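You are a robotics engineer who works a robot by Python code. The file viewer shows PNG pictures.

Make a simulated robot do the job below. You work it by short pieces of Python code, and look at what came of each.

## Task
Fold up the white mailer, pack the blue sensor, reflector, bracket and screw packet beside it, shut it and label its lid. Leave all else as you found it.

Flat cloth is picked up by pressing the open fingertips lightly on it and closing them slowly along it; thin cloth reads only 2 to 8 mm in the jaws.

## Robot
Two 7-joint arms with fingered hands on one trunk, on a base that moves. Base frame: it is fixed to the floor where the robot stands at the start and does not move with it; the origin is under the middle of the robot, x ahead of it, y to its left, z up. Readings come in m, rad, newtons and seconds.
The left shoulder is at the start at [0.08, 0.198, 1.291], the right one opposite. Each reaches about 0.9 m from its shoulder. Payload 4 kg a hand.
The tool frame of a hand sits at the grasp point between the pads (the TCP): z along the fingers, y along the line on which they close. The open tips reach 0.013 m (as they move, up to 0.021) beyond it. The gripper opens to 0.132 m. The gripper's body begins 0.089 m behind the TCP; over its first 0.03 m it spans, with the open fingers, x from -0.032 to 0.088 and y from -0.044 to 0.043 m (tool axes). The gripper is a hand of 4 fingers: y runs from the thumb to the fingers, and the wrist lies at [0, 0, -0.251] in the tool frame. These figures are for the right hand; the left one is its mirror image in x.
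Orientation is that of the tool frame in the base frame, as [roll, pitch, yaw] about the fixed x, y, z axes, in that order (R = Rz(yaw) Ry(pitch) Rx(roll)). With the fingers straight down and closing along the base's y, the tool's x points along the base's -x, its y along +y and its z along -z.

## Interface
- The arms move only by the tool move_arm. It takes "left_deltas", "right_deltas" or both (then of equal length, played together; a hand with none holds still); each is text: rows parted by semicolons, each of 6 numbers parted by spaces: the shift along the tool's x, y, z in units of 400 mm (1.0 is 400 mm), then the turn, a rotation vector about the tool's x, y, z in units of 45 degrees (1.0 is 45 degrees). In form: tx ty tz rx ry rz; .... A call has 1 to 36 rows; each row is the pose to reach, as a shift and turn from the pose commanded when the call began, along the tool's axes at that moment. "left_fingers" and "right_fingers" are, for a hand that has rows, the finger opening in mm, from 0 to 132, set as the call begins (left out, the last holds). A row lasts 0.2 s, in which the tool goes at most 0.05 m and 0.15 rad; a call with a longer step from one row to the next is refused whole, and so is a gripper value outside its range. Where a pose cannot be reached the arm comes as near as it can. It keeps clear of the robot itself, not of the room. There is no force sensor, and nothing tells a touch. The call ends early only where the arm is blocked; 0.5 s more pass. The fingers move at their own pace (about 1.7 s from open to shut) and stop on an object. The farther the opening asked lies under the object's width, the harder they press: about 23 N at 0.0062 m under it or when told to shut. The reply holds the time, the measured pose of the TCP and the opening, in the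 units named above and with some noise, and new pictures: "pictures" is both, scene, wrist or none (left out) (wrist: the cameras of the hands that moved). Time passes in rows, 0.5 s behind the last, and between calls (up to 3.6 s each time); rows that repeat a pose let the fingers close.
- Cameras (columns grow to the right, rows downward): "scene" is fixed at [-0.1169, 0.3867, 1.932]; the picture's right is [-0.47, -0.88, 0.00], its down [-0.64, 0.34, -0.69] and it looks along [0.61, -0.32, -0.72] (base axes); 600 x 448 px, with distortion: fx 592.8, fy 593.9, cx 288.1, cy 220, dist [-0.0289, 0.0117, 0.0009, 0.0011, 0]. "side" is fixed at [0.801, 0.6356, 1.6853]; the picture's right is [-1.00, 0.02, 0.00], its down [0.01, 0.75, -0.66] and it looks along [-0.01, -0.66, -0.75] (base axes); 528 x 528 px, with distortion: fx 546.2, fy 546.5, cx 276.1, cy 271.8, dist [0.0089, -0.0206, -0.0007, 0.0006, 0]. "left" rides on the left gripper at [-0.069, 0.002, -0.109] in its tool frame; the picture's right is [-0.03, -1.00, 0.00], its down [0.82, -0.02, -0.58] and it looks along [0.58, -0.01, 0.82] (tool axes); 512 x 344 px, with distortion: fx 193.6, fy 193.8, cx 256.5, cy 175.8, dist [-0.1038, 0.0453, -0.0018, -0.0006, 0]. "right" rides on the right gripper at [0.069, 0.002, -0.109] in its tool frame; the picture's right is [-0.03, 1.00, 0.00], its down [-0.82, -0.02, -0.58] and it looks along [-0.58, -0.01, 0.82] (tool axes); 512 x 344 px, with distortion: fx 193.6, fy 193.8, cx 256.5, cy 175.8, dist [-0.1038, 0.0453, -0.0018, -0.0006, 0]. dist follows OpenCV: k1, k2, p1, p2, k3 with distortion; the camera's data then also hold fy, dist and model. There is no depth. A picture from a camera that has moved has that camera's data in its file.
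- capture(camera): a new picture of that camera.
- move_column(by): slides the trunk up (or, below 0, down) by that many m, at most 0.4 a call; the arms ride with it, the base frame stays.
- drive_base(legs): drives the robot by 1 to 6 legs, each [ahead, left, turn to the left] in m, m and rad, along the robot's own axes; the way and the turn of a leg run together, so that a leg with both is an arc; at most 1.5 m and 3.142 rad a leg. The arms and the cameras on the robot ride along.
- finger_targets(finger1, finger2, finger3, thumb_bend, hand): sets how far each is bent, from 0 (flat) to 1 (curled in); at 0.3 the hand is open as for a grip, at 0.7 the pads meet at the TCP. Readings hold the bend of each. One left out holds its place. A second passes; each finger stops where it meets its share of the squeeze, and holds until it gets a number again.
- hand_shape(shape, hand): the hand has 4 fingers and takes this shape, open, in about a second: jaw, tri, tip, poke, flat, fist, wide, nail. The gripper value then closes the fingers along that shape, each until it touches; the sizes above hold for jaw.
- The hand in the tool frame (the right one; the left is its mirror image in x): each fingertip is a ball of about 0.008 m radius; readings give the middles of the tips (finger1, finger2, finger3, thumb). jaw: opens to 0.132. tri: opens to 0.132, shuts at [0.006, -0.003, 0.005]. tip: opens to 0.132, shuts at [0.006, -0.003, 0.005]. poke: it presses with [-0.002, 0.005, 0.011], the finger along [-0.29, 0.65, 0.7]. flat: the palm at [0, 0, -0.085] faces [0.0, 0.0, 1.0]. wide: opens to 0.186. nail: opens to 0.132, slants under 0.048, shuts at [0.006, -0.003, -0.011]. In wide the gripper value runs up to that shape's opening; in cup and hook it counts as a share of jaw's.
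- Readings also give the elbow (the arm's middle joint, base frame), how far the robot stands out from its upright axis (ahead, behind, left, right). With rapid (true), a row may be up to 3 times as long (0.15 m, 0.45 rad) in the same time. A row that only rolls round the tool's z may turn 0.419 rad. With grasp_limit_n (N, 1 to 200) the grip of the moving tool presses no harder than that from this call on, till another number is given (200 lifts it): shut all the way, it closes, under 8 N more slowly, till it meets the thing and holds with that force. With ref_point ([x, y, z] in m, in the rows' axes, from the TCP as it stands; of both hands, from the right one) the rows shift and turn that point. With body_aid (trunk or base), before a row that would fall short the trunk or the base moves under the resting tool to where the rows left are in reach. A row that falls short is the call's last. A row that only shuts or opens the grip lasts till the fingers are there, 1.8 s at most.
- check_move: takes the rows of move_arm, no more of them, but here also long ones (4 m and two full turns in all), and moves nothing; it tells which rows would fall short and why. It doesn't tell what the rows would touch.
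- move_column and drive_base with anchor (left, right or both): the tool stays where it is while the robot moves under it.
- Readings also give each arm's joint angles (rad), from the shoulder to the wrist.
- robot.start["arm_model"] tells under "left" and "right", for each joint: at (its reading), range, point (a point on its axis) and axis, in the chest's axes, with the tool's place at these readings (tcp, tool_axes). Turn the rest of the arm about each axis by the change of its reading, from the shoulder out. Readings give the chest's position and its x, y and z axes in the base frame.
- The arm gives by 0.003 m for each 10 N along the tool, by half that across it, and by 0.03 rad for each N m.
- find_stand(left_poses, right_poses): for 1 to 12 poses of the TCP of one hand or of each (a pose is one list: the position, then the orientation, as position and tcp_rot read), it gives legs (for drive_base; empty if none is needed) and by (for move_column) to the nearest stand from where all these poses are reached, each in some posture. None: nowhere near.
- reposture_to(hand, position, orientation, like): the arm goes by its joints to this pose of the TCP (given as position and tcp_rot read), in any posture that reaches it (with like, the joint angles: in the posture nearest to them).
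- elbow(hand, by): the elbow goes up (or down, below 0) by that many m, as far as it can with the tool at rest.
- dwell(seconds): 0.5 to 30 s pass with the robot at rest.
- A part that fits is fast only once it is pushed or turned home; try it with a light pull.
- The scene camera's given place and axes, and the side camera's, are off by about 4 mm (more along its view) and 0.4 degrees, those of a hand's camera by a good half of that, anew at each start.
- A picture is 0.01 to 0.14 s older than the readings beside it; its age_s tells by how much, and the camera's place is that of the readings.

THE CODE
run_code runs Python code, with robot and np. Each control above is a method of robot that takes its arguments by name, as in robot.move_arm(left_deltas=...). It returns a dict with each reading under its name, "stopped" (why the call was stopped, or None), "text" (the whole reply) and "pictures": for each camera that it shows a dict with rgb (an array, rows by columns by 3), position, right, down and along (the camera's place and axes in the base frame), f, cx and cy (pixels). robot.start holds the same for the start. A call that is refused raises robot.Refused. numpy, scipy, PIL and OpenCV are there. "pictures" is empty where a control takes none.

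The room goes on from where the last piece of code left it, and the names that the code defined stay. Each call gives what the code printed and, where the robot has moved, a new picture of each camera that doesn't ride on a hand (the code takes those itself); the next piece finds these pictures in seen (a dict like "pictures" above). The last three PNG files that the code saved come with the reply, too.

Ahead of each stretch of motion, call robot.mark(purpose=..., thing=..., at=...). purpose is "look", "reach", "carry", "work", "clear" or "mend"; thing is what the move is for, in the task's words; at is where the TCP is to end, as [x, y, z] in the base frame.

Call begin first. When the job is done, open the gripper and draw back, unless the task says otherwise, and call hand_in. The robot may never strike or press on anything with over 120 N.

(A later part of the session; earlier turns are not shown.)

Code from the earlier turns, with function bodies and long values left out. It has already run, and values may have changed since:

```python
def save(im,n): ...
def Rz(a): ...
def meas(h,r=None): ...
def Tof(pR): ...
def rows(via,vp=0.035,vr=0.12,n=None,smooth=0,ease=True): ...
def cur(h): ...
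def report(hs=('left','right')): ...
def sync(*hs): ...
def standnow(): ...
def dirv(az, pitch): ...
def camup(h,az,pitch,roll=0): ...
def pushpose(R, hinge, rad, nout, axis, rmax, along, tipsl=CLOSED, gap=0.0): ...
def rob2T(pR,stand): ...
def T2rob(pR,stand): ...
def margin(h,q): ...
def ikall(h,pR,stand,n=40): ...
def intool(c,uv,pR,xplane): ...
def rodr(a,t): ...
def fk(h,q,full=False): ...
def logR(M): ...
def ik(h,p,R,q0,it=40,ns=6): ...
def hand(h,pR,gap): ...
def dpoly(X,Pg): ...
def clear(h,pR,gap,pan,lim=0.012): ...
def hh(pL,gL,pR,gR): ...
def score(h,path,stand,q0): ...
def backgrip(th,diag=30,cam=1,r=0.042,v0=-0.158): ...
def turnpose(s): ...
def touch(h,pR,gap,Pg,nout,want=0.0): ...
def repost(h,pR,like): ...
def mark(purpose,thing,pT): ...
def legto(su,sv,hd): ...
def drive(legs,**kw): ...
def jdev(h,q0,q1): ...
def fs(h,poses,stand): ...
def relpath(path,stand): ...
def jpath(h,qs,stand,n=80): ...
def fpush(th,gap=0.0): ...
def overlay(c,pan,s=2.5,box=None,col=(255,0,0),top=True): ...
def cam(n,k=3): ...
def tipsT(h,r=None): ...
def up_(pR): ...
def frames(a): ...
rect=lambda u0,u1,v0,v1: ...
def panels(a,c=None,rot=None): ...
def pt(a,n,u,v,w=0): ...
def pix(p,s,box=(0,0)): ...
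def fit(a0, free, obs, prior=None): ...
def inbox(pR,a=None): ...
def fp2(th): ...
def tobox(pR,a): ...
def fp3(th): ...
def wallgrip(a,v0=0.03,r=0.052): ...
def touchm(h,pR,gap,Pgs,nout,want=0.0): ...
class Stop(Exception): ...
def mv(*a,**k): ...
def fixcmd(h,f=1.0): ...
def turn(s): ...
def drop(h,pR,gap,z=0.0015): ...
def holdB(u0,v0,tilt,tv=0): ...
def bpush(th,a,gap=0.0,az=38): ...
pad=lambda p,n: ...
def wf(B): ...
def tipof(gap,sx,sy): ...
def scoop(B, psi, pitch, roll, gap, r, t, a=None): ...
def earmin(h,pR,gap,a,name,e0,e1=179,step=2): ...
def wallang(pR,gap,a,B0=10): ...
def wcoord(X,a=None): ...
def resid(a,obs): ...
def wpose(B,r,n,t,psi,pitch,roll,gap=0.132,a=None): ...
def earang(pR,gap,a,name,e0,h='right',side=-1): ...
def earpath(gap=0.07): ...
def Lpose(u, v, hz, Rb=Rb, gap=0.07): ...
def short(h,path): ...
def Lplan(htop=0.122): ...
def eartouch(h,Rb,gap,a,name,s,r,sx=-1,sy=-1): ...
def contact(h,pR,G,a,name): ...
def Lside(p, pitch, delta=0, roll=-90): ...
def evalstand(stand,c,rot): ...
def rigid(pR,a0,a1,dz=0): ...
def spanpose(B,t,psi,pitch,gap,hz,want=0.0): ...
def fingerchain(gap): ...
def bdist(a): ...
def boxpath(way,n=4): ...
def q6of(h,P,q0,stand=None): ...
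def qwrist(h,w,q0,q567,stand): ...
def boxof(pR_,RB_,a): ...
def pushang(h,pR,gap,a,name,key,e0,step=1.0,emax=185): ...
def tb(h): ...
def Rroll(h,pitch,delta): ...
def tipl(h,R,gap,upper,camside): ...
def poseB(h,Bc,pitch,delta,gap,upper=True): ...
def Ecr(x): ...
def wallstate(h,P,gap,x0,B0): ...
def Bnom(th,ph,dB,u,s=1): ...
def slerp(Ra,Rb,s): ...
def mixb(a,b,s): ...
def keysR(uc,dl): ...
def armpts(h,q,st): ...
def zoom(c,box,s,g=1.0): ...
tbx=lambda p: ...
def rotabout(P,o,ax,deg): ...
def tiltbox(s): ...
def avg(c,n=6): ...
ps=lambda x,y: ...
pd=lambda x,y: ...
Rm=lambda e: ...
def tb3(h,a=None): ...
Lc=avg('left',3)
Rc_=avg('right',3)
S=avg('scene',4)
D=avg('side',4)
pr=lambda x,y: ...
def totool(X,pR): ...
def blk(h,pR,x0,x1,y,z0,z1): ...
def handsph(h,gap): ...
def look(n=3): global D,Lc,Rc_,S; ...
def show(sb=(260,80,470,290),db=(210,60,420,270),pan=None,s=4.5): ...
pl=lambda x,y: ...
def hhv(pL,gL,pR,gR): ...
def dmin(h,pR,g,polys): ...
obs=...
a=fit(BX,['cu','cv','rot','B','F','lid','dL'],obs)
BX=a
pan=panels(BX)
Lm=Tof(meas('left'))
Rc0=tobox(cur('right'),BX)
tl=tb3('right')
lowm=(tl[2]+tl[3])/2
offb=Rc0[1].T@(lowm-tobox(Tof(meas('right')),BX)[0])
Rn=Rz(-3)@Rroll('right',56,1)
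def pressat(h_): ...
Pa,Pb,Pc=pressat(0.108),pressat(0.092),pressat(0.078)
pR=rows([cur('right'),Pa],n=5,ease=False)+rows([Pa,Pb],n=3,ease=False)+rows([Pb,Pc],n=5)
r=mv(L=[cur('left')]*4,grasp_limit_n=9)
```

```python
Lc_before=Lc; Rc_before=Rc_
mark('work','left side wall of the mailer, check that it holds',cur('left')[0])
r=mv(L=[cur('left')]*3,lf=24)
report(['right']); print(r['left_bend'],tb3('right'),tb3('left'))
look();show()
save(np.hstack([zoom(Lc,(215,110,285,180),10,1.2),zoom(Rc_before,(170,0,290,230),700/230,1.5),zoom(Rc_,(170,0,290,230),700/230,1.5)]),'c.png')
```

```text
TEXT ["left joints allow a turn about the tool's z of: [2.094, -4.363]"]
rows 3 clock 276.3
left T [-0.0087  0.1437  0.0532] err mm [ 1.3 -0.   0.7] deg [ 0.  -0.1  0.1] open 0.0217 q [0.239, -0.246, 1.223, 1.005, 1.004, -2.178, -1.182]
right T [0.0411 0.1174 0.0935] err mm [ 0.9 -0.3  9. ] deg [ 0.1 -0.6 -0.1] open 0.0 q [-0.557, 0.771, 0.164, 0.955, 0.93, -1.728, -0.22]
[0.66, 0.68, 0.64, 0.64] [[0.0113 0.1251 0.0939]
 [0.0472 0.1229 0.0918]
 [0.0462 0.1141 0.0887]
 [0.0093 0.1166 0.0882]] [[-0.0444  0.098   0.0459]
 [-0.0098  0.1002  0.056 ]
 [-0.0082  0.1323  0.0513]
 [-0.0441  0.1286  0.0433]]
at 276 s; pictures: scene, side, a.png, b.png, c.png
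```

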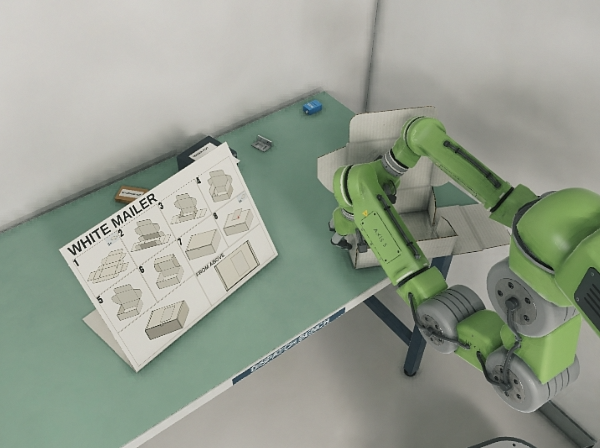

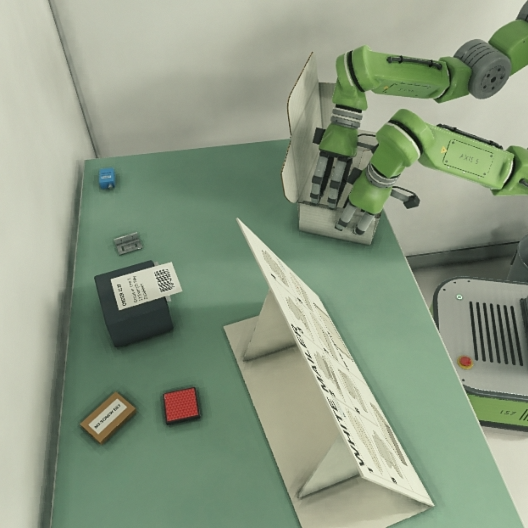

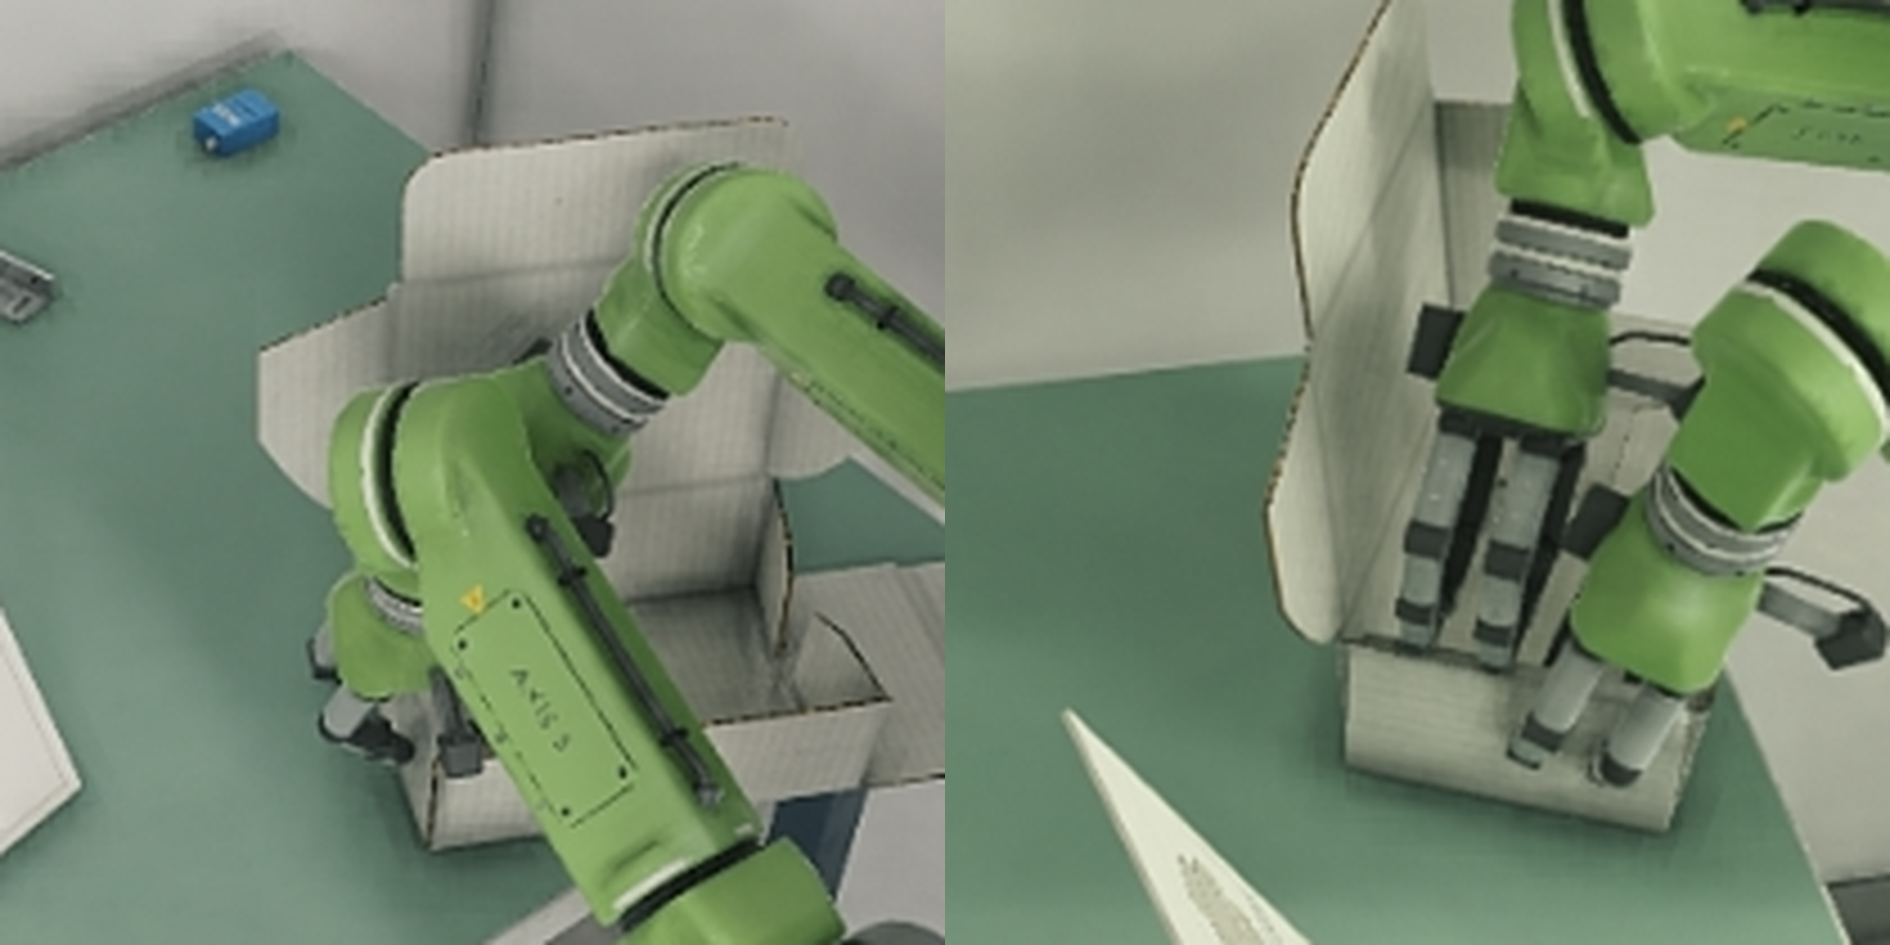

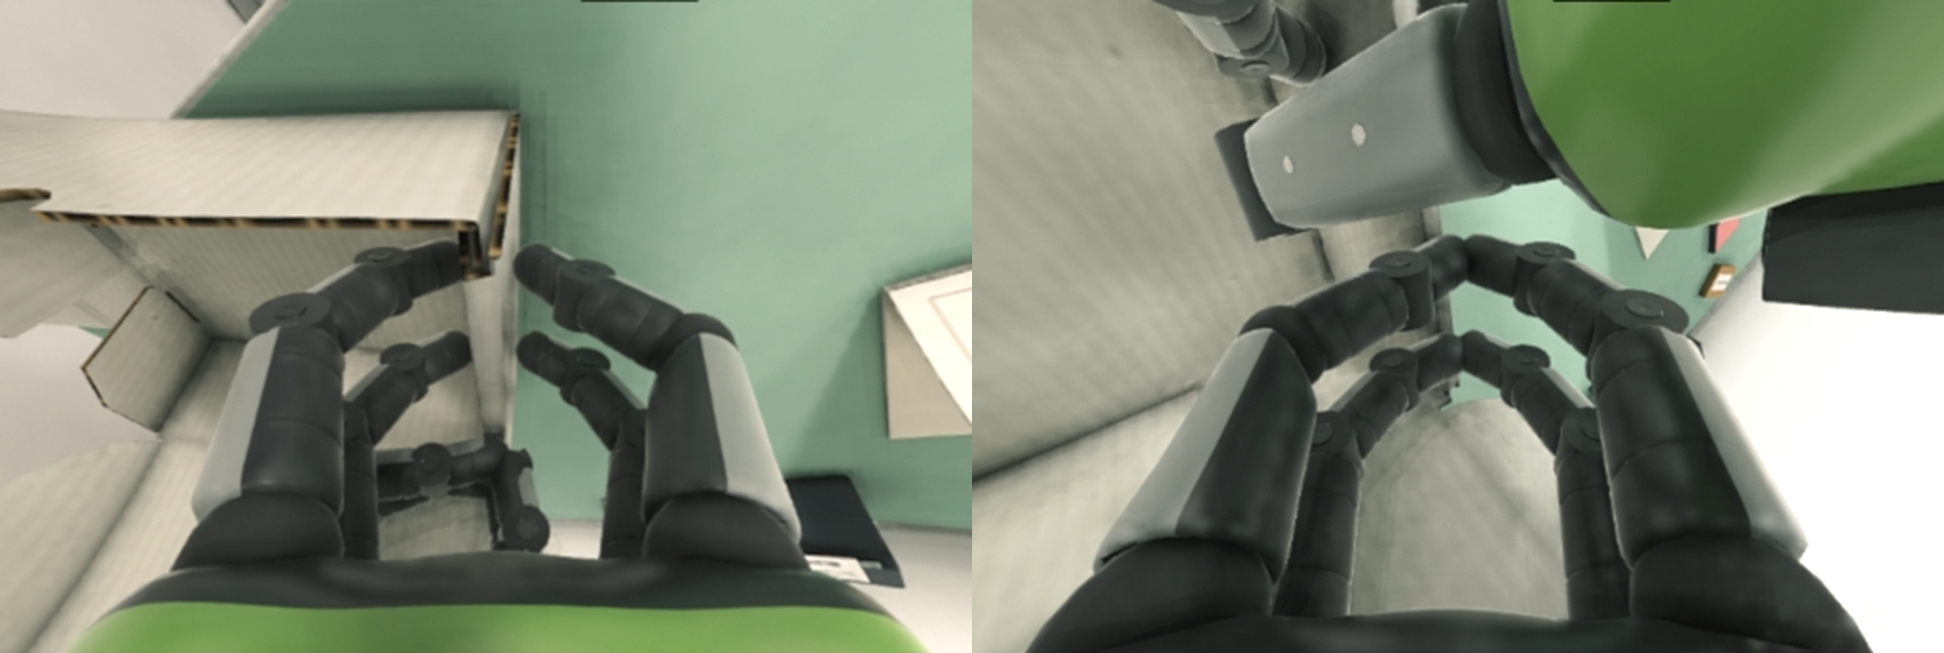

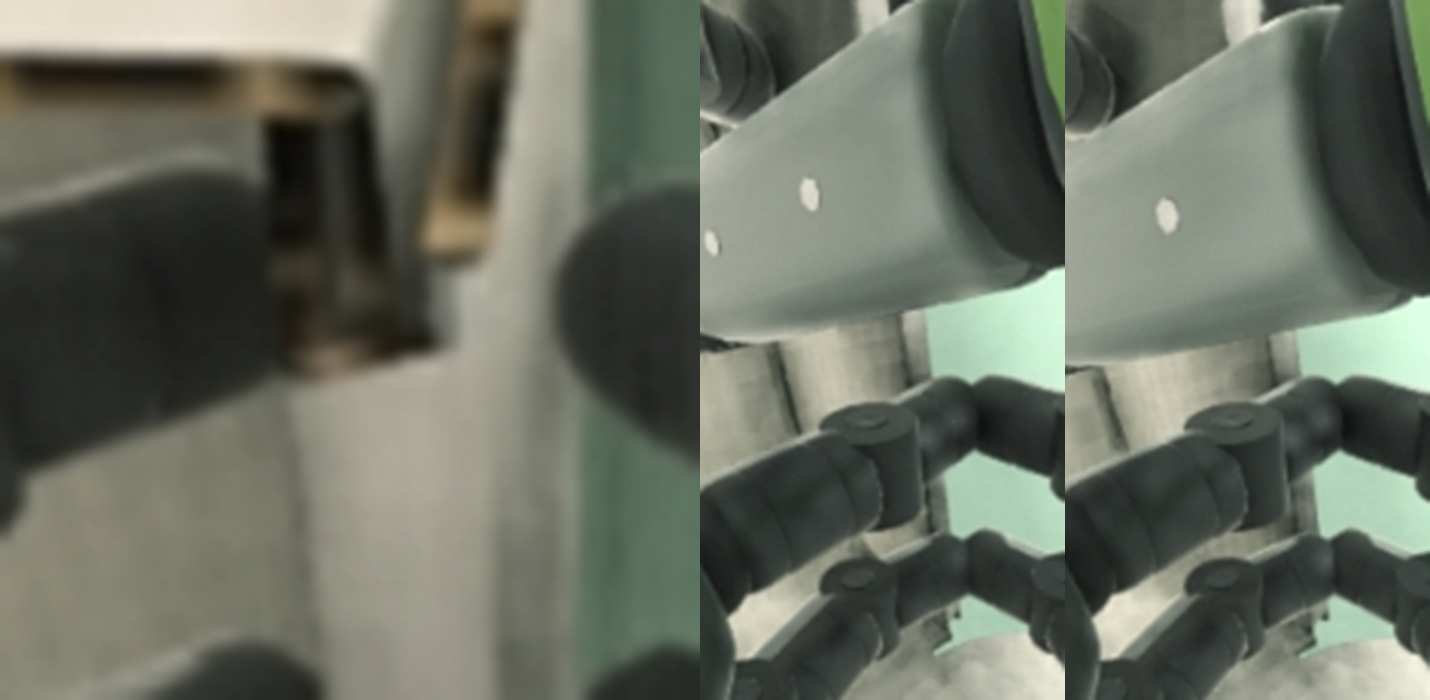

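```python
BX.update(B=85,F=85,lid=-2,dL=2,dR=54,iL=171)
pan=panels(BX); Lm=Tof(meas('left'))
RL=Rroll('left',68,8); Lq=inbox((np.array([-0.026,0.1150,0.036])-0.005*RL[:,2],RL))
RB=camup('right',88,15,0); print(np.round(RB,3))
Rn_=tobox(cur('right'),BX)[1]
w=[cur('right'),inbox(((0.026,0.112,0.122),Rn_)),inbox(((0.005,0.04,0.142),Rn_)),inbox(((-0.025,-0.08,0.142),slerp(Rn_,RB,0.25))),inbox(((-0.035,-0.165,0.112),slerp(Rn_,RB,0.65))),inbox(((-0.025,-0.185,0.075),slerp(Rn_,RB,0.9)))]
p1=rows(w,vp=0.04,vr=0.13,smooth=4)
w2=[w[-1],inbox(((-0.008,-0.185,0.052),RB)),inbox(((0.0,-0.160,0.046),RB))]
p2=rows(w2,n=8)
for i,p in enumerate(p1): print(i,np.round(tobox(p,BX)[0],3),clear('right',p,0.0,pan,0.02),clear('right',p,0.06,pan,0.02),hh(Lq,0.024,p,min(0.06,0.02*i)))
for i,p in enumerate(p2): print(i,np.round(tobox(p,BX)[0],3),clear('right',p,0.06,pan,0.02),clear('right',p,min(0.186,0.06+0.025*(i+1)),pan,0.02))
sp=inbox(((0.0,-0.094,0.033),RB))
print(clear('right',sp,0.186,pan,0.02),clear('right',sp,0.16,pan,0.02))
print(short('right',p1+p2+[sp]),short('left',rows([cur('left'),Lq],n=6)),clear('left',Lq,0.024,pan))
RL2=Rroll('left',106,8); Lq2=inbox((np.array([-0.026,0.1150,0.036])-0.005*RL2[:,2],RL2)); print(np.round(RL2,2),clear('left',Lq2,0.006,pan))
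```

```text
[[ 0.009  0.999  0.034]
 [ 0.259 -0.035  0.965]
 [ 0.966  0.    -0.259]]
0 [0.027 0.114 0.103] ['eBL/tip 9', 'oL/tip 7', 'iL/tip 5'] ['iL/tip 15'] fing-dist 5
1 [0.02  0.091 0.128] [] [] fing-tip 6
2 [0.01  0.056 0.138] [] [] fing-tip 22
3 [0.    0.02  0.142] [] [] fing-tip 50
4 [-0.009 -0.014  0.142] [] [] fing-tip 79
5 [-0.017 -0.049  0.142] [] [] fing-tip 110
6 [-0.025 -0.08   0.141] [] [] fing-tip 140
7 [-0.027 -0.097  0.136] ['dR/palm 17'] ['eFR/tip 19', 'dR/palm 17'] fing-tip 155
8 [-0.029 -0.112  0.131] ['dR/fing 15'] ['dR/fing 12'] fing-tip 169
9 [-0.031 -0.128  0.125] ['dR/fing 14'] ['dR/fing 7'] fing-tip 185
10 [-0.032 -0.143  0.12 ] [] ['dR/fing 8'] fing-tip 200
11 [-0.034 -0.158  0.114] [] [] fing-tip 217
12 [-0.033 -0.168  0.106] [] [] fing-tip 228
13 [-0.03  -0.174  0.095] [] [] fing-tip 236
14 [-0.028 -0.18   0.085] [] [] fing-tip 244
15 [-0.026 -0.183  0.078] [] [] fing-tip 249
16 [-0.025 -0.185  0.075] [] [] fing-tip 251
0 [-0.023 -0.185  0.072] [] []
1 [-0.019 -0.185  0.067] [] []
2 [-0.015 -0.185  0.061] [] []
3 [-0.011 -0.185  0.056] [] []
4 [-0.007 -0.181  0.051] [] []
5 [-0.003 -0.17   0.048] [] []
6 [-0.001 -0.163  0.047] ['oR/tip 19'] []
7 [-0.    -0.16   0.046] ['oR/tip 18'] []
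['base/fing 18', 'F/fing -4', 'B/dist 1', 'lid/fing 15', 'eFR/fing -4', 'eBR/dist 1', 'dR/fing 16', 'oR/fing 15', 'iR/palm 19', 'table/tip 13'] ['base/tip 10', 'F/fing -8', 'B/dist -9', 'lid/fing 13', 'eFR/fing -10', 'eBR/dist -9', 'dR/fing 14', 'oR/dist 12', 'iR/palm 19', 'table/tip 10']
every row is in reach every row is in reach ['eFL/tip 8', 'oL/tip 6', 'iL/tip -2']
[[ 0.99  0.    0.14]
 [-0.04 -0.96  0.27]
 [ 0.13 -0.28 -0.95]] ['eFL/tip 1', 'eBL/tip 9', 'oL/tip -2', 'iL/tip -9']
at 276 s; pictures: scene, side
```

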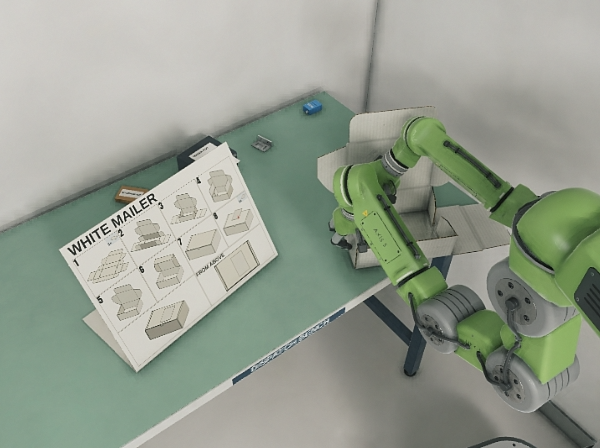

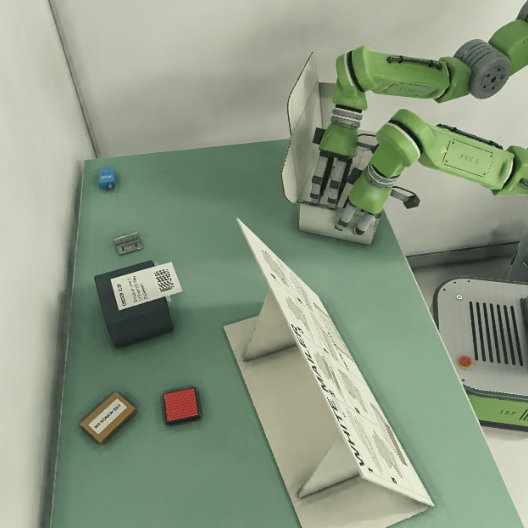

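```python
RL=Rroll('left',68,14); Lq=inbox((np.array([-0.027,0.1150,0.037])-0.005*RL[:,2],RL))
w=[cur('right'),inbox(((0.027,0.112,0.124),Rn_)),inbox(((0.008,0.04,0.144),Rn_)),inbox(((-0.032,-0.08,0.144),slerp(Rn_,RB,0.25))),inbox(((-0.042,-0.165,0.112),slerp(Rn_,RB,0.65))),inbox(((-0.028,-0.185,0.075),slerp(Rn_,RB,0.9)))]
p1=[cur('right')]*4+rows(w,vp=0.04,vr=0.13,smooth=4)
print([hh(Lq,0.024,p,0.0) for p in p1[3:8]],[clear('right',p,0.0,pan,0.02) for p in p1[8:]])
mark('mend','front and back walls of the mailer',w[-1][0])
r=mv(L=rows([cur('left'),Lq],n=6),R=p1)
print(r['left_bend'],r['right_bend'],tb3('left'))
w2=[w[-1],inbox(((-0.008,-0.185,0.052),RB)),inbox(((0.0,-0.165,0.047),RB))]
mark('reach','front and back walls of the mailer',w2[-1][0])
r=mv(R=rows(w2,n=11),rf=186)
print(r['right_bend'])
look();show()
```

```text
['fing-dist 7', 'fing-dist 11', 'fing-tip 14', 'fing-tip 30', 'fing-tip 59'] [[], [], [], [], [], [], [], [], [], [], [], [], []]
TEXT ["left joints allow a turn about the tool's z of: [2.269, -4.363]", "right joints allow a turn about the tool's z of: [2.618, -3.84]"]
rows 21 clock 281.1
left T [-0.0062  0.1468  0.0419] err mm [1.2 0.1 0.4] deg [-0.4 -0.1 -0.1] open 0.0217 q [0.36, -0.11, 1.237, 0.721, 1.274, -2.244, -1.129]
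right T [-0.1569 -0.1176  0.0757] err mm [-0.2 -2.   0.7] deg [-0.1 -0.1  0.2] open 0.0 q [0.215, -0.14, 0.625, 1.299, 1.979, -2.098, 0.757]
[0.66, 0.68, 0.64, 0.64] [0.7, 0.71, 0.72, 0.7] [[-0.0437  0.1014  0.0404]
 [-0.0093  0.1067  0.0473]
 [-0.0086  0.1356  0.0339]
 [-0.0447  0.1289  0.0295]]
TEXT ["right joints allow a turn about the tool's z of: [2.443, -3.665]"]
rows 11 clock 283.7
right T [-0.1222 -0.1135  0.0467] err mm [ 0.3 -1.5 -0.3] deg [-0.2 -0.   0.1] open 0.1849 q [0.175, -0.052, 0.532, 1.169, 1.918, -1.904, 0.689]
[0.03, 0.04, 0.03, 0.0]
at 284 s; pictures: scene, side, a.png, b.png
```

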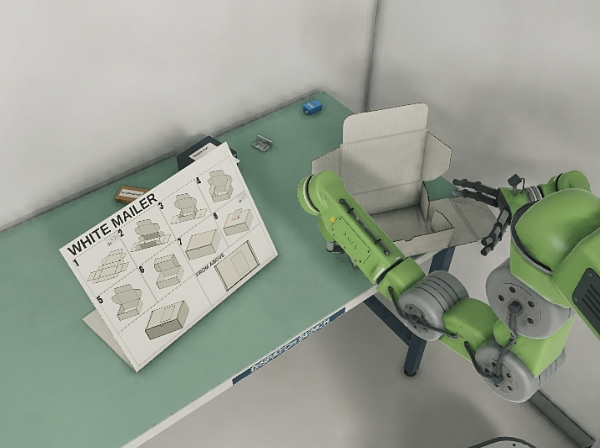

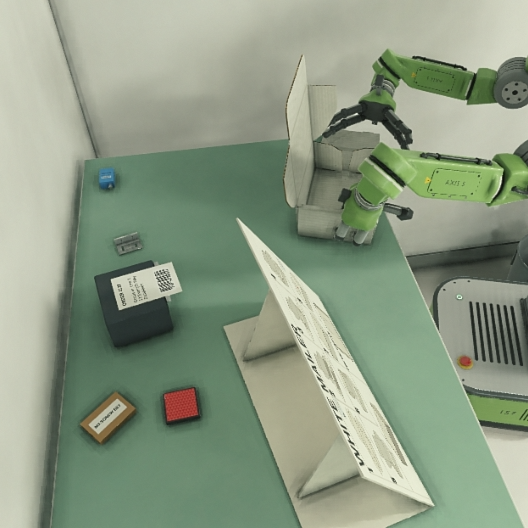

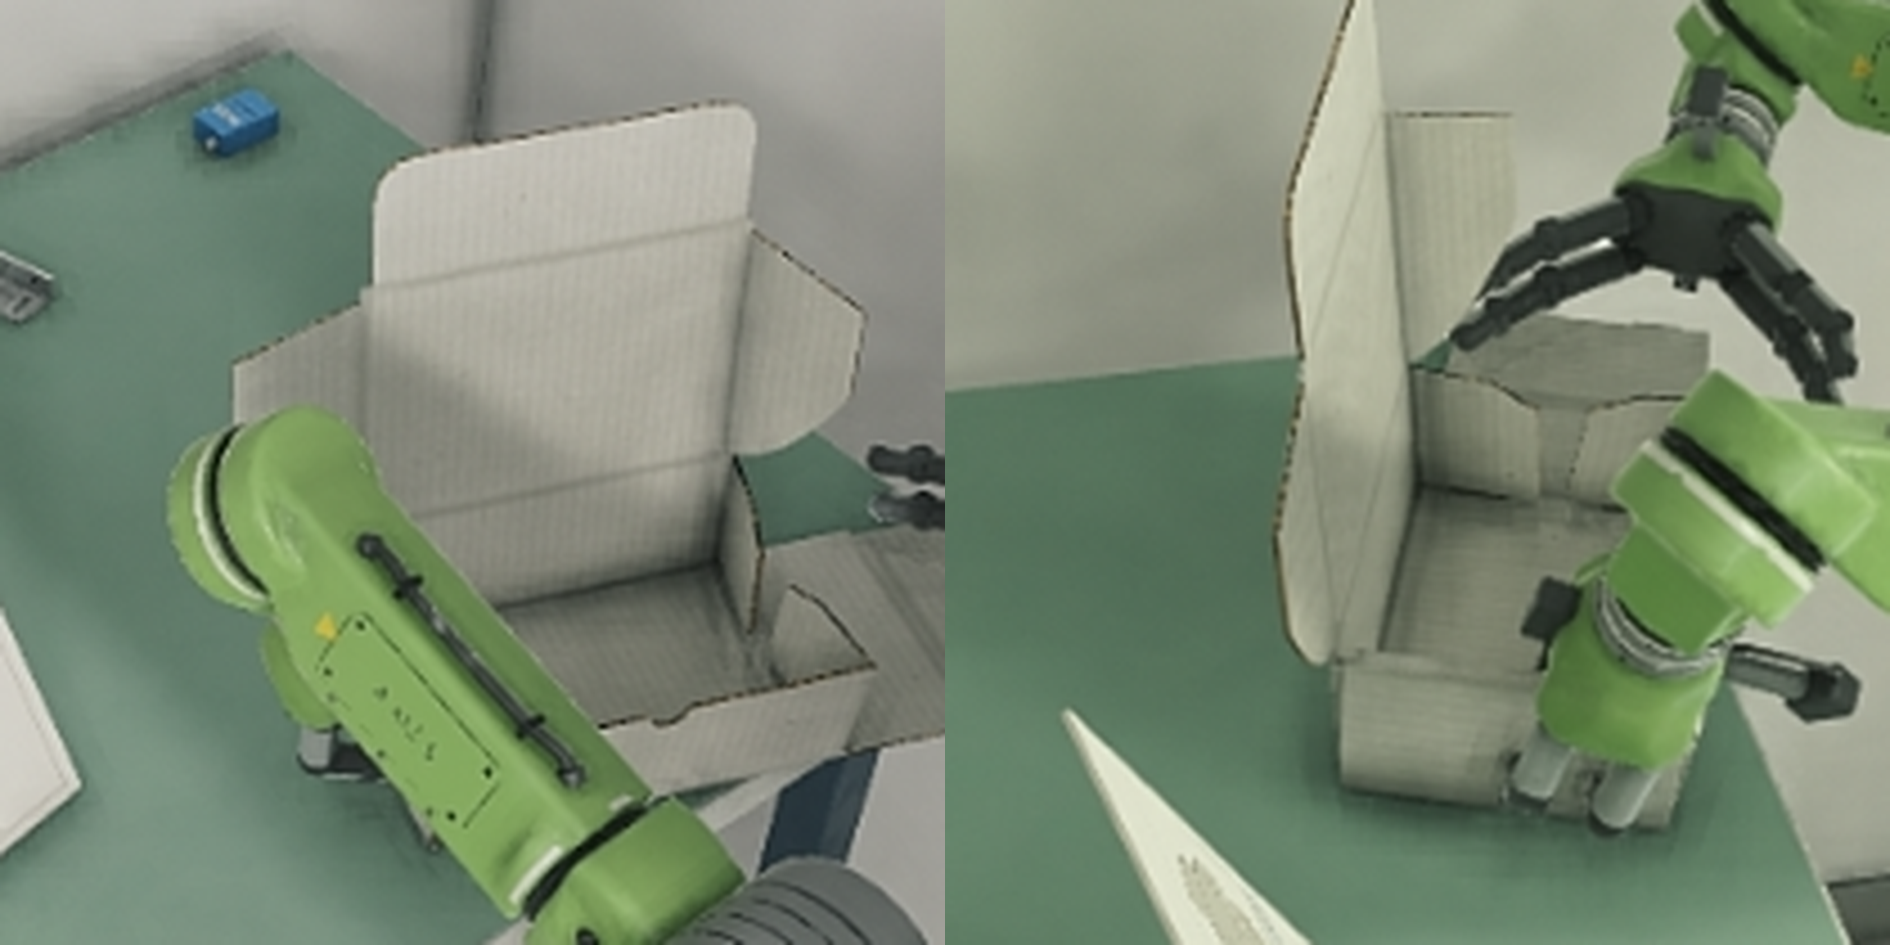

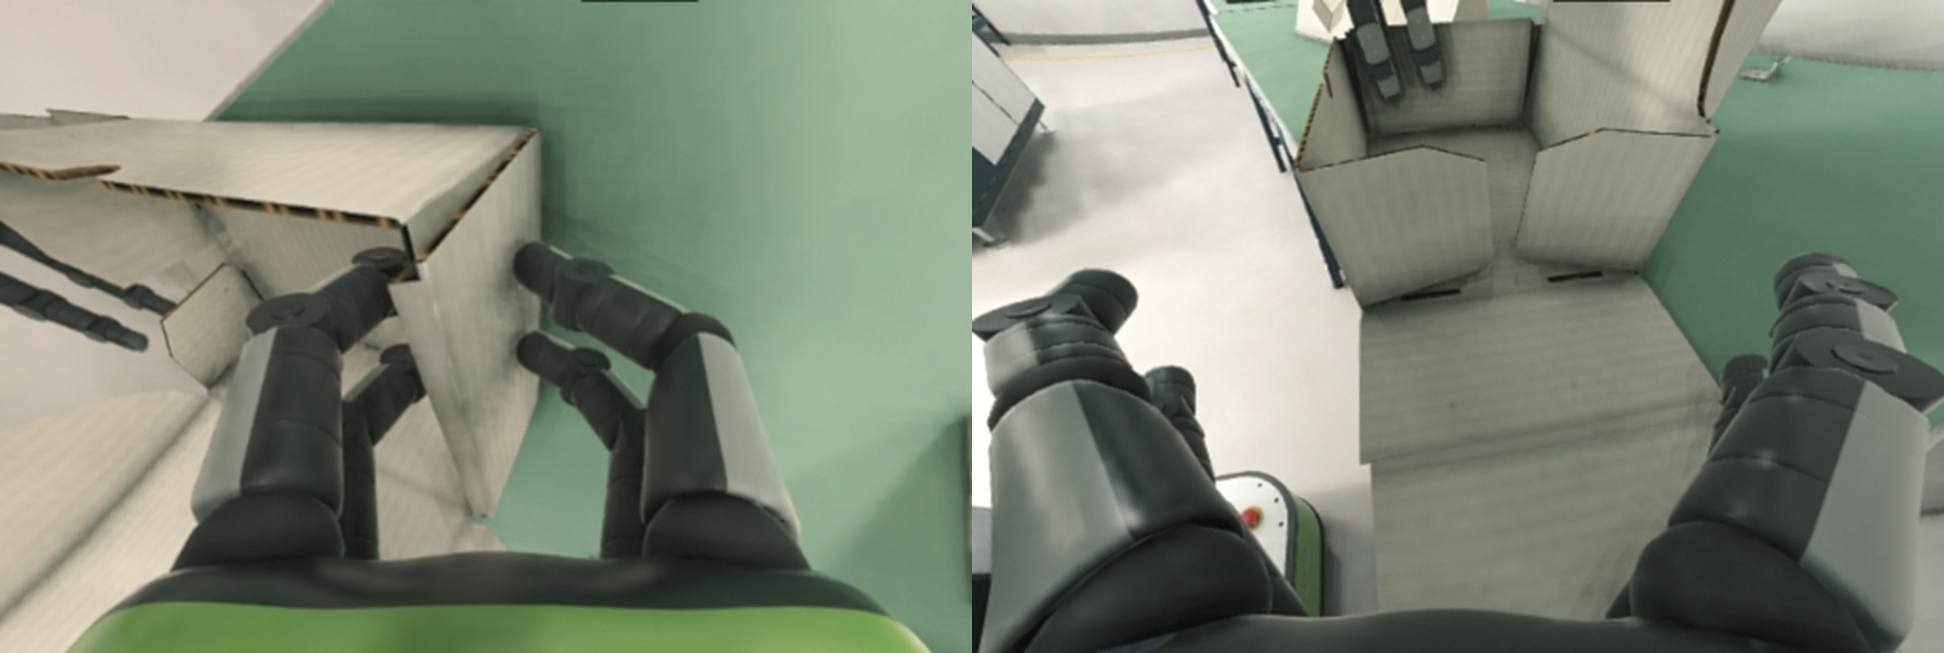

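```python
obs=[(S,ps(876,666),'F',(-0.1565,-0.1135)),(S,ps(850,750),'base',(-0.0775,-0.1175)),(S,ps(734,456),'B',(0.1565,-0.1115)),(S,ps(717,561),'base',(0.076,-0.112)),
(D,pd(1341,785),'base',(0.079,0.1185)),(D,pd(1670,828),'base',(-0.079,0.1185)),(D,pd(1419,489),'base',(0.076,-0.112)),(D,pd(1411,366),'B',(0.1565,-0.1115)),
(S,ps(234,362),'dL',(0.274,0.178)),(S,ps(363,290),'lid',(0.300,0.108)),(D,pd(1302,355),'lid',(0.300,0.108)),(S,ps(750,220),'lid',(0.300,-0.108)),(S,ps(866,316),'dR',(0.274,-0.178)),(D,pd(1511,115),'dR',(0.274,-0.178)),
(Lc,pl(540,130),'base',(-0.079,0.1185)),(Rc_,pr(1362,308),'base',(-0.0785,-0.1155)),(Rc_,pr(1644,272),'base',(0.0785,-0.1155)),(Rc_,pr(1296,170),'F',(-0.1565,-0.1145)),(Rc_,pr(1718,131),'B',(0.1565,-0.1145)),(Rc_,pr(1360,464),'oR',(-0.0775,-0.197))]
a=fit(BX,['cu','cv','rot','B','F','lid','dL','dR'],obs); print(resid(a,obs))
BX=a; pan=panels(BX)
print(tb3('left'),tb3('right'))
show(pan=pan)
save(zoom(Rc_,(180,0,320,90),12,1.7),'c.png')
```

```text
{'cu': (-0.0252, 0.0006), 'cv': (0.0287, 0.0006), 'rot': (-23.3995, 0.2069), 'B': (84.5175, 1.0444), 'F': (82.6223, 1.0068), 'lid': (-0.9479, 1.6518), 'dL': (6.0857, 3.0601), 'dR': (55.8786, 2.444)} rms 1.26 max 3.85
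[('F', (-0.1565, -0.1135), np.float64(4.3)), ('base', (-0.0775, -0.1175), np.float64(6.1)), ('B', (0.1565, -0.1115), np.float64(9.2)), ('base', (0.076, -0.112), np.float64(5.6)), ('base', (0.079, 0.1185), np.float64(4.3)), ('base', (-0.079, 0.1185), np.float64(2.5)), ('base', (0.076, -0.112), np.float64(3.4)), ('B', (0.1565, -0.1115), np.float64(4.1)), ('dL', (0.274, 0.178), np.float64(0.2)), ('lid', (0.3, 0.108), np.float64(1.5)), ('lid', (0.3, 0.108), np.float64(8.1)), ('lid', (0.3, -0.108), np.float64(2.0)), ('dR', (0.274, -0.178), np.float64(4.8)), ('dR', (0.274, -0.178), np.float64(5.1)), ('base', (-0.079, 0.1185), np.float64(4.0)), ('base', (-0.0785, -0.1155), np.float64(1.6)), ('base', (0.0785, -0.1155), np.float64(5.8)), ('F', (-0.1565, -0.1145), np.float64(1.3)), ('B', (0.1565, -0.1145), np.float64(3.8)), ('oR', (-0.0775, -0.197), np.float64(2.8))]
[[-0.0477  0.1005  0.0403]
 [-0.0123  0.1012  0.0466]
 [-0.0088  0.1318  0.0338]
 [-0.0456  0.1288  0.0291]] [[ 0.0668 -0.1901  0.0672]
 [ 0.0651 -0.1988  0.0331]
 [-0.1354 -0.1713  0.0319]
 [-0.1336 -0.1632  0.0682]]
at 284 s; pictures: a.png, b.png, c.png
```

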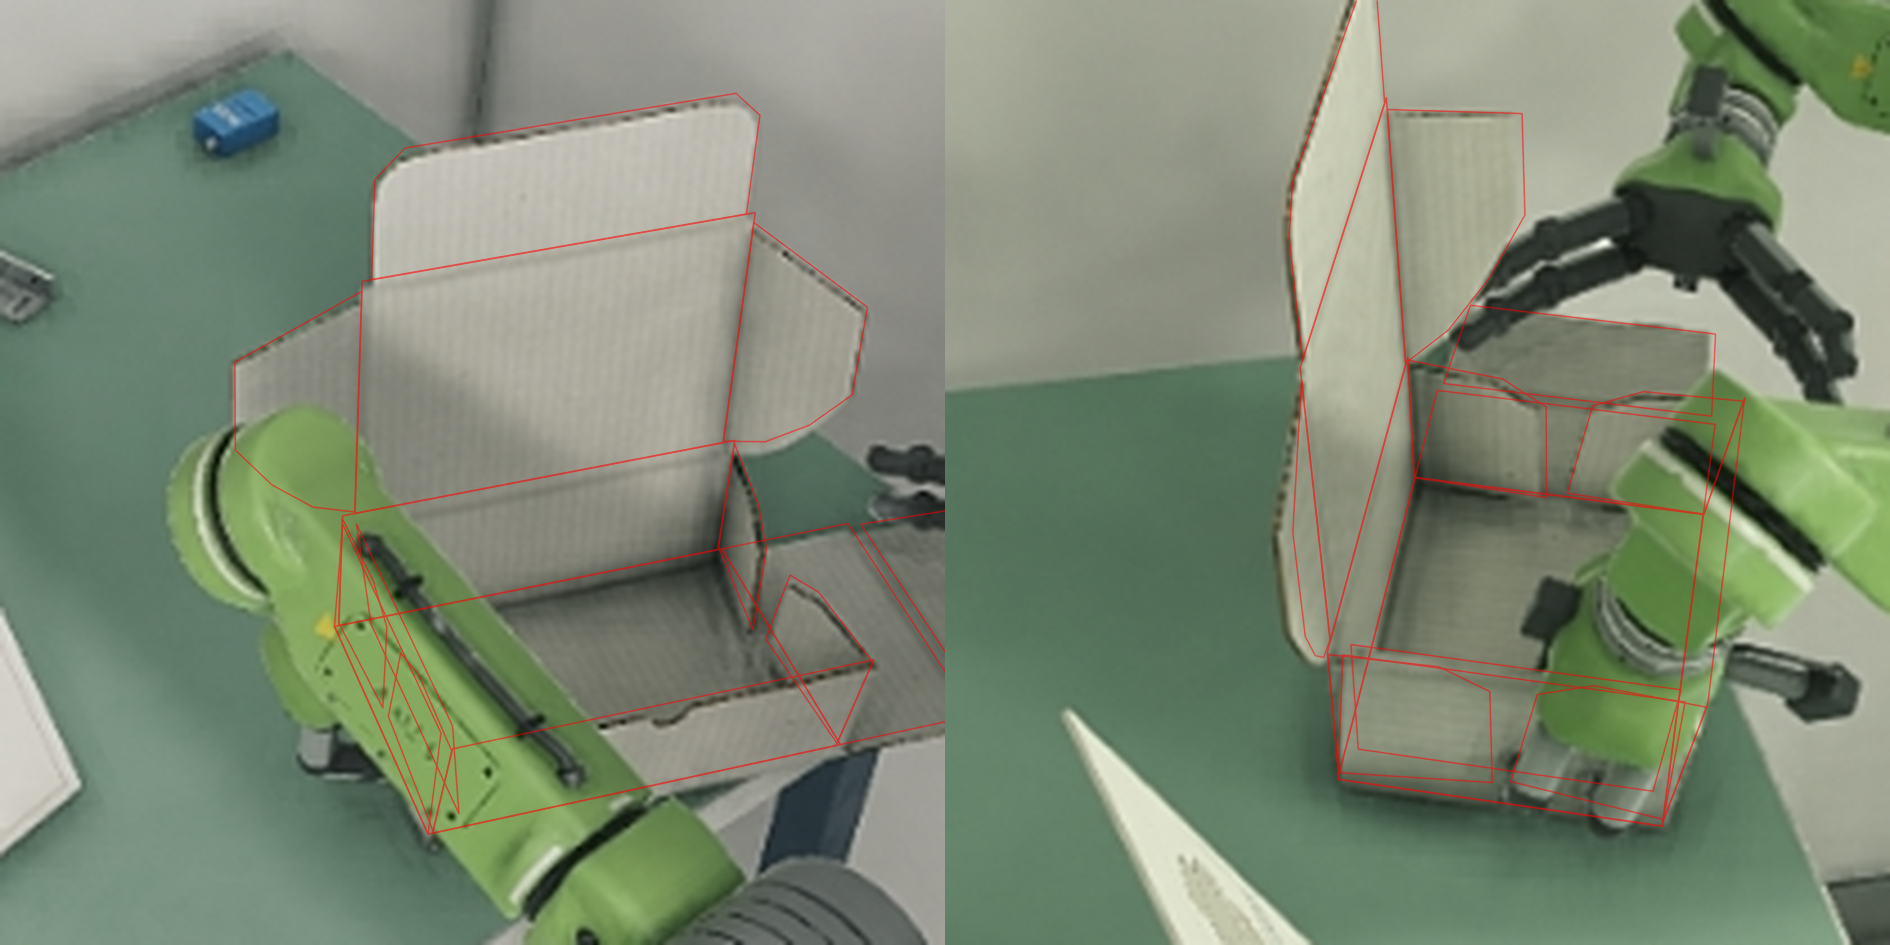

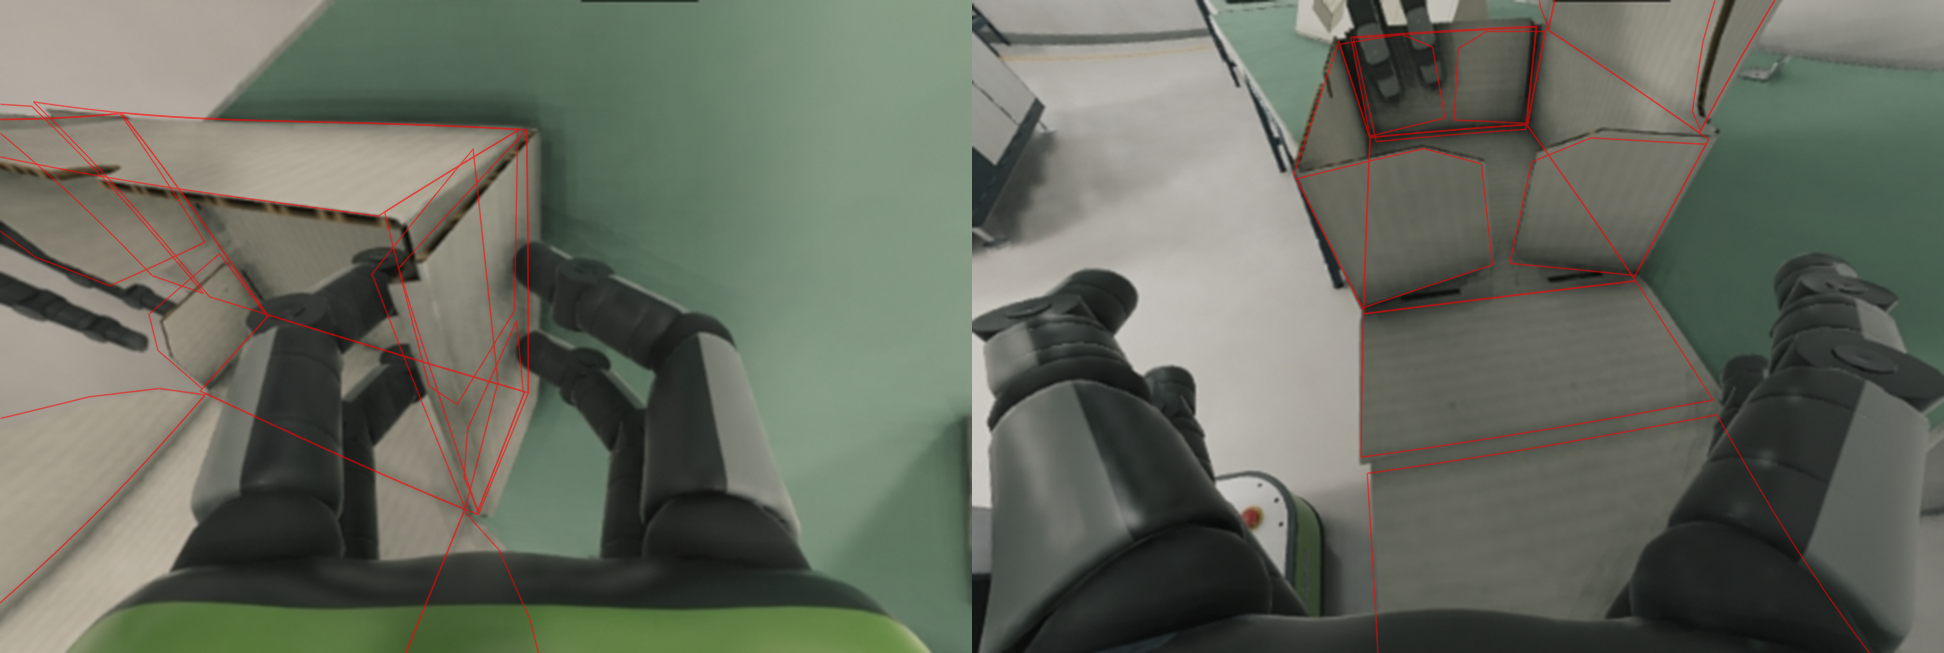

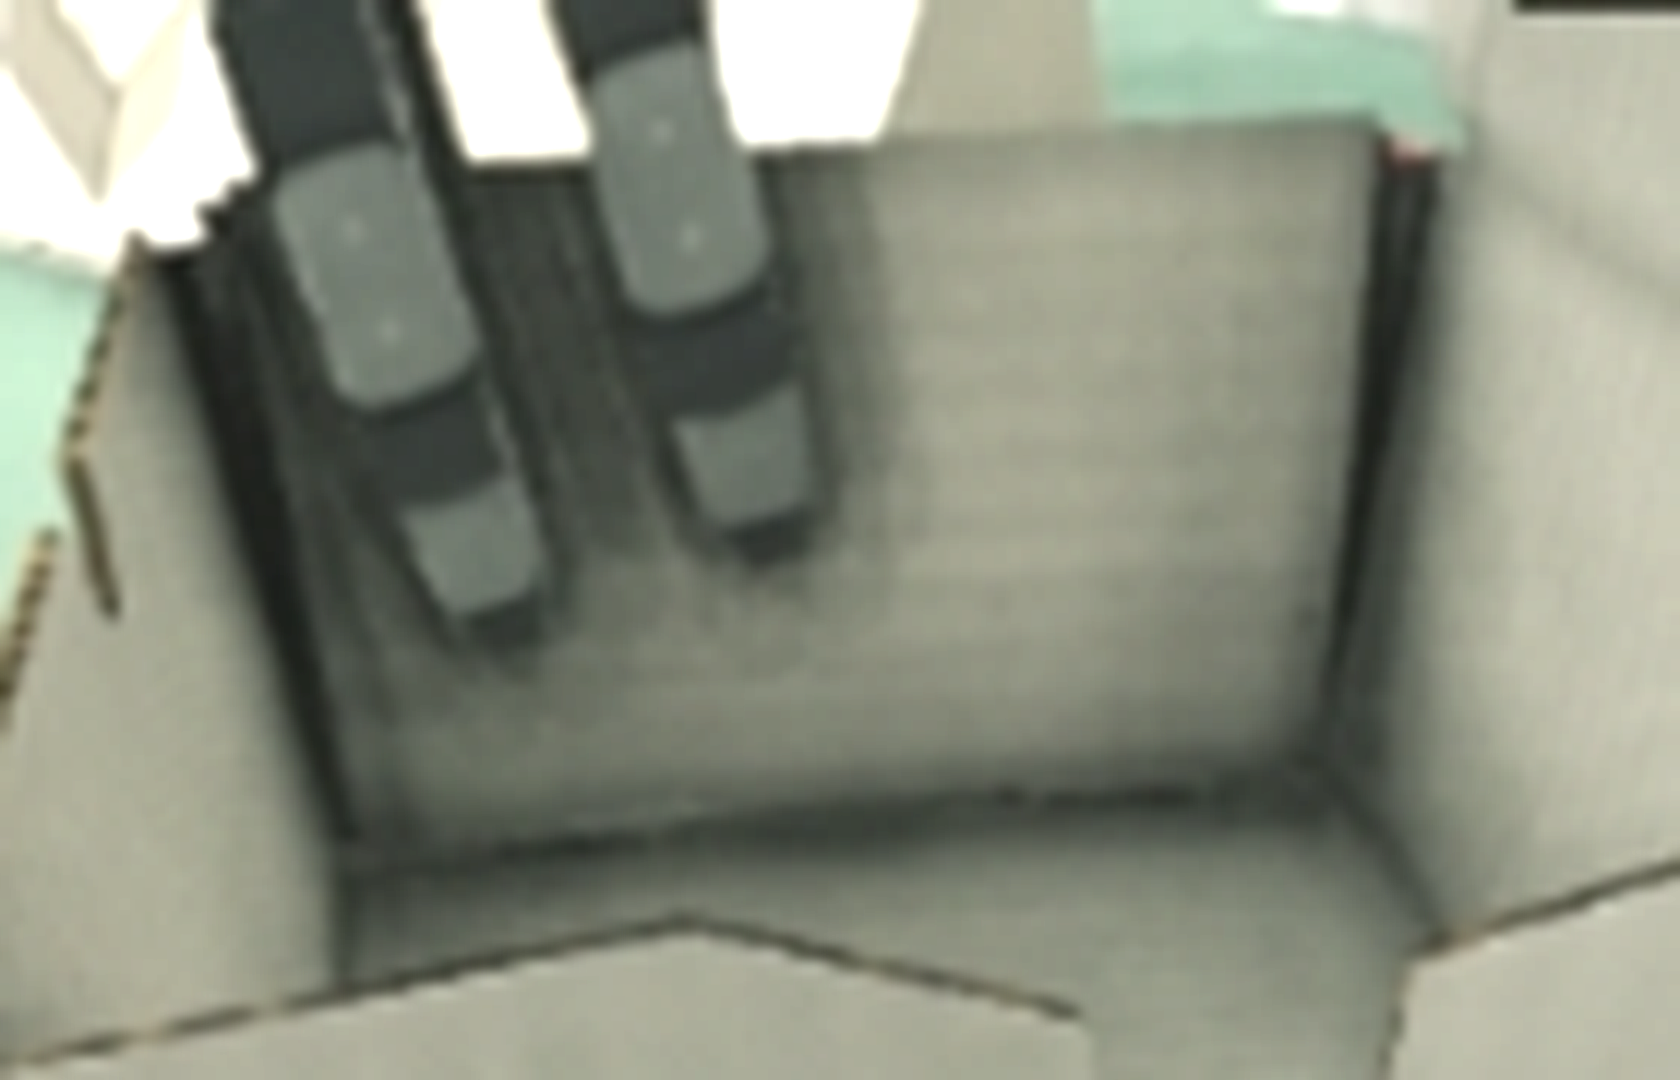

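```python
RB=camup('right',90,15,0)
w=[cur('right'),inbox(((-0.002,-0.155,0.045),RB)),inbox(((0.002,-0.128,0.039),RB)),inbox(((0.002,-0.097,0.033),RB))]
p=rows(w,vp=0.018,smooth=2)
for x in p: print(np.round(tobox(x,BX)[0],3),clear('right',x,0.186,pan,0.008))
mark('reach','front and back walls of the mailer',w[-1][0])
r=mv(R=p)
Lm=Tof(meas('left'))
Rt=rotabout(w[-1],Lm[0],np.array([0,0,1.]),-6.3)
mark('work','front and back walls of the mailer',Rt[0])
r=mv(R=[w[-1]]*7+rows([w[-1],Rt],n=7),rf=150,grasp_limit_n=16)
print(r['right_bend'],r['left_bend'])
look();show()
save(np.hstack([zoom(Lc,(195,100,295,180),9,1.2),zoom(Rc_,(170,0,310,100),7.2,1.7)]),'c.png')
```

```text
[-0.026 -0.165  0.046] []
[-0.01  -0.158  0.045] []
[-0.001 -0.145  0.043] []
[ 0.002 -0.129  0.039] []
[ 0.002 -0.112  0.036] ['F/dist 6', 'eFR/dist 6']
[ 0.002 -0.102  0.034] ['F/dist 0', 'B/dist 6', 'eFR/dist 0', 'eBR/dist 6']
[ 0.002 -0.097  0.033] ['F/dist -2', 'B/fing 2', 'eFR/dist -2', 'eBR/fing 2']
TEXT ["right joints allow a turn about the tool's z of: [2.618, -3.491]"]
rows 7 clock 285.5
right T [-0.0611 -0.0629  0.0337] err mm [ 0.8 -1.8  0.7] deg [ 0.1 -0.1  0.2] open 0.1849 q [0.014, 0.26, 0.384, 0.874, 1.895, -1.838, 0.538]
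TEXT ["right joints allow a turn about the tool's z of: [2.618, -3.665]"]
rows 14 clock 289.4
right T [-0.0839 -0.0586  0.0343] err mm [ 0.5 -4.8  1.3] deg [-0.2  0.1  0.5] open 0.1637 q [0.016, 0.04, 0.473, 1.08, 1.829, -1.726, 0.588]
[0.22, 0.23, 0.2, 0.04] [0.66, 0.67, 0.64, 0.63]
at 289 s; pictures: scene, side, a.png, b.png, c.png
```

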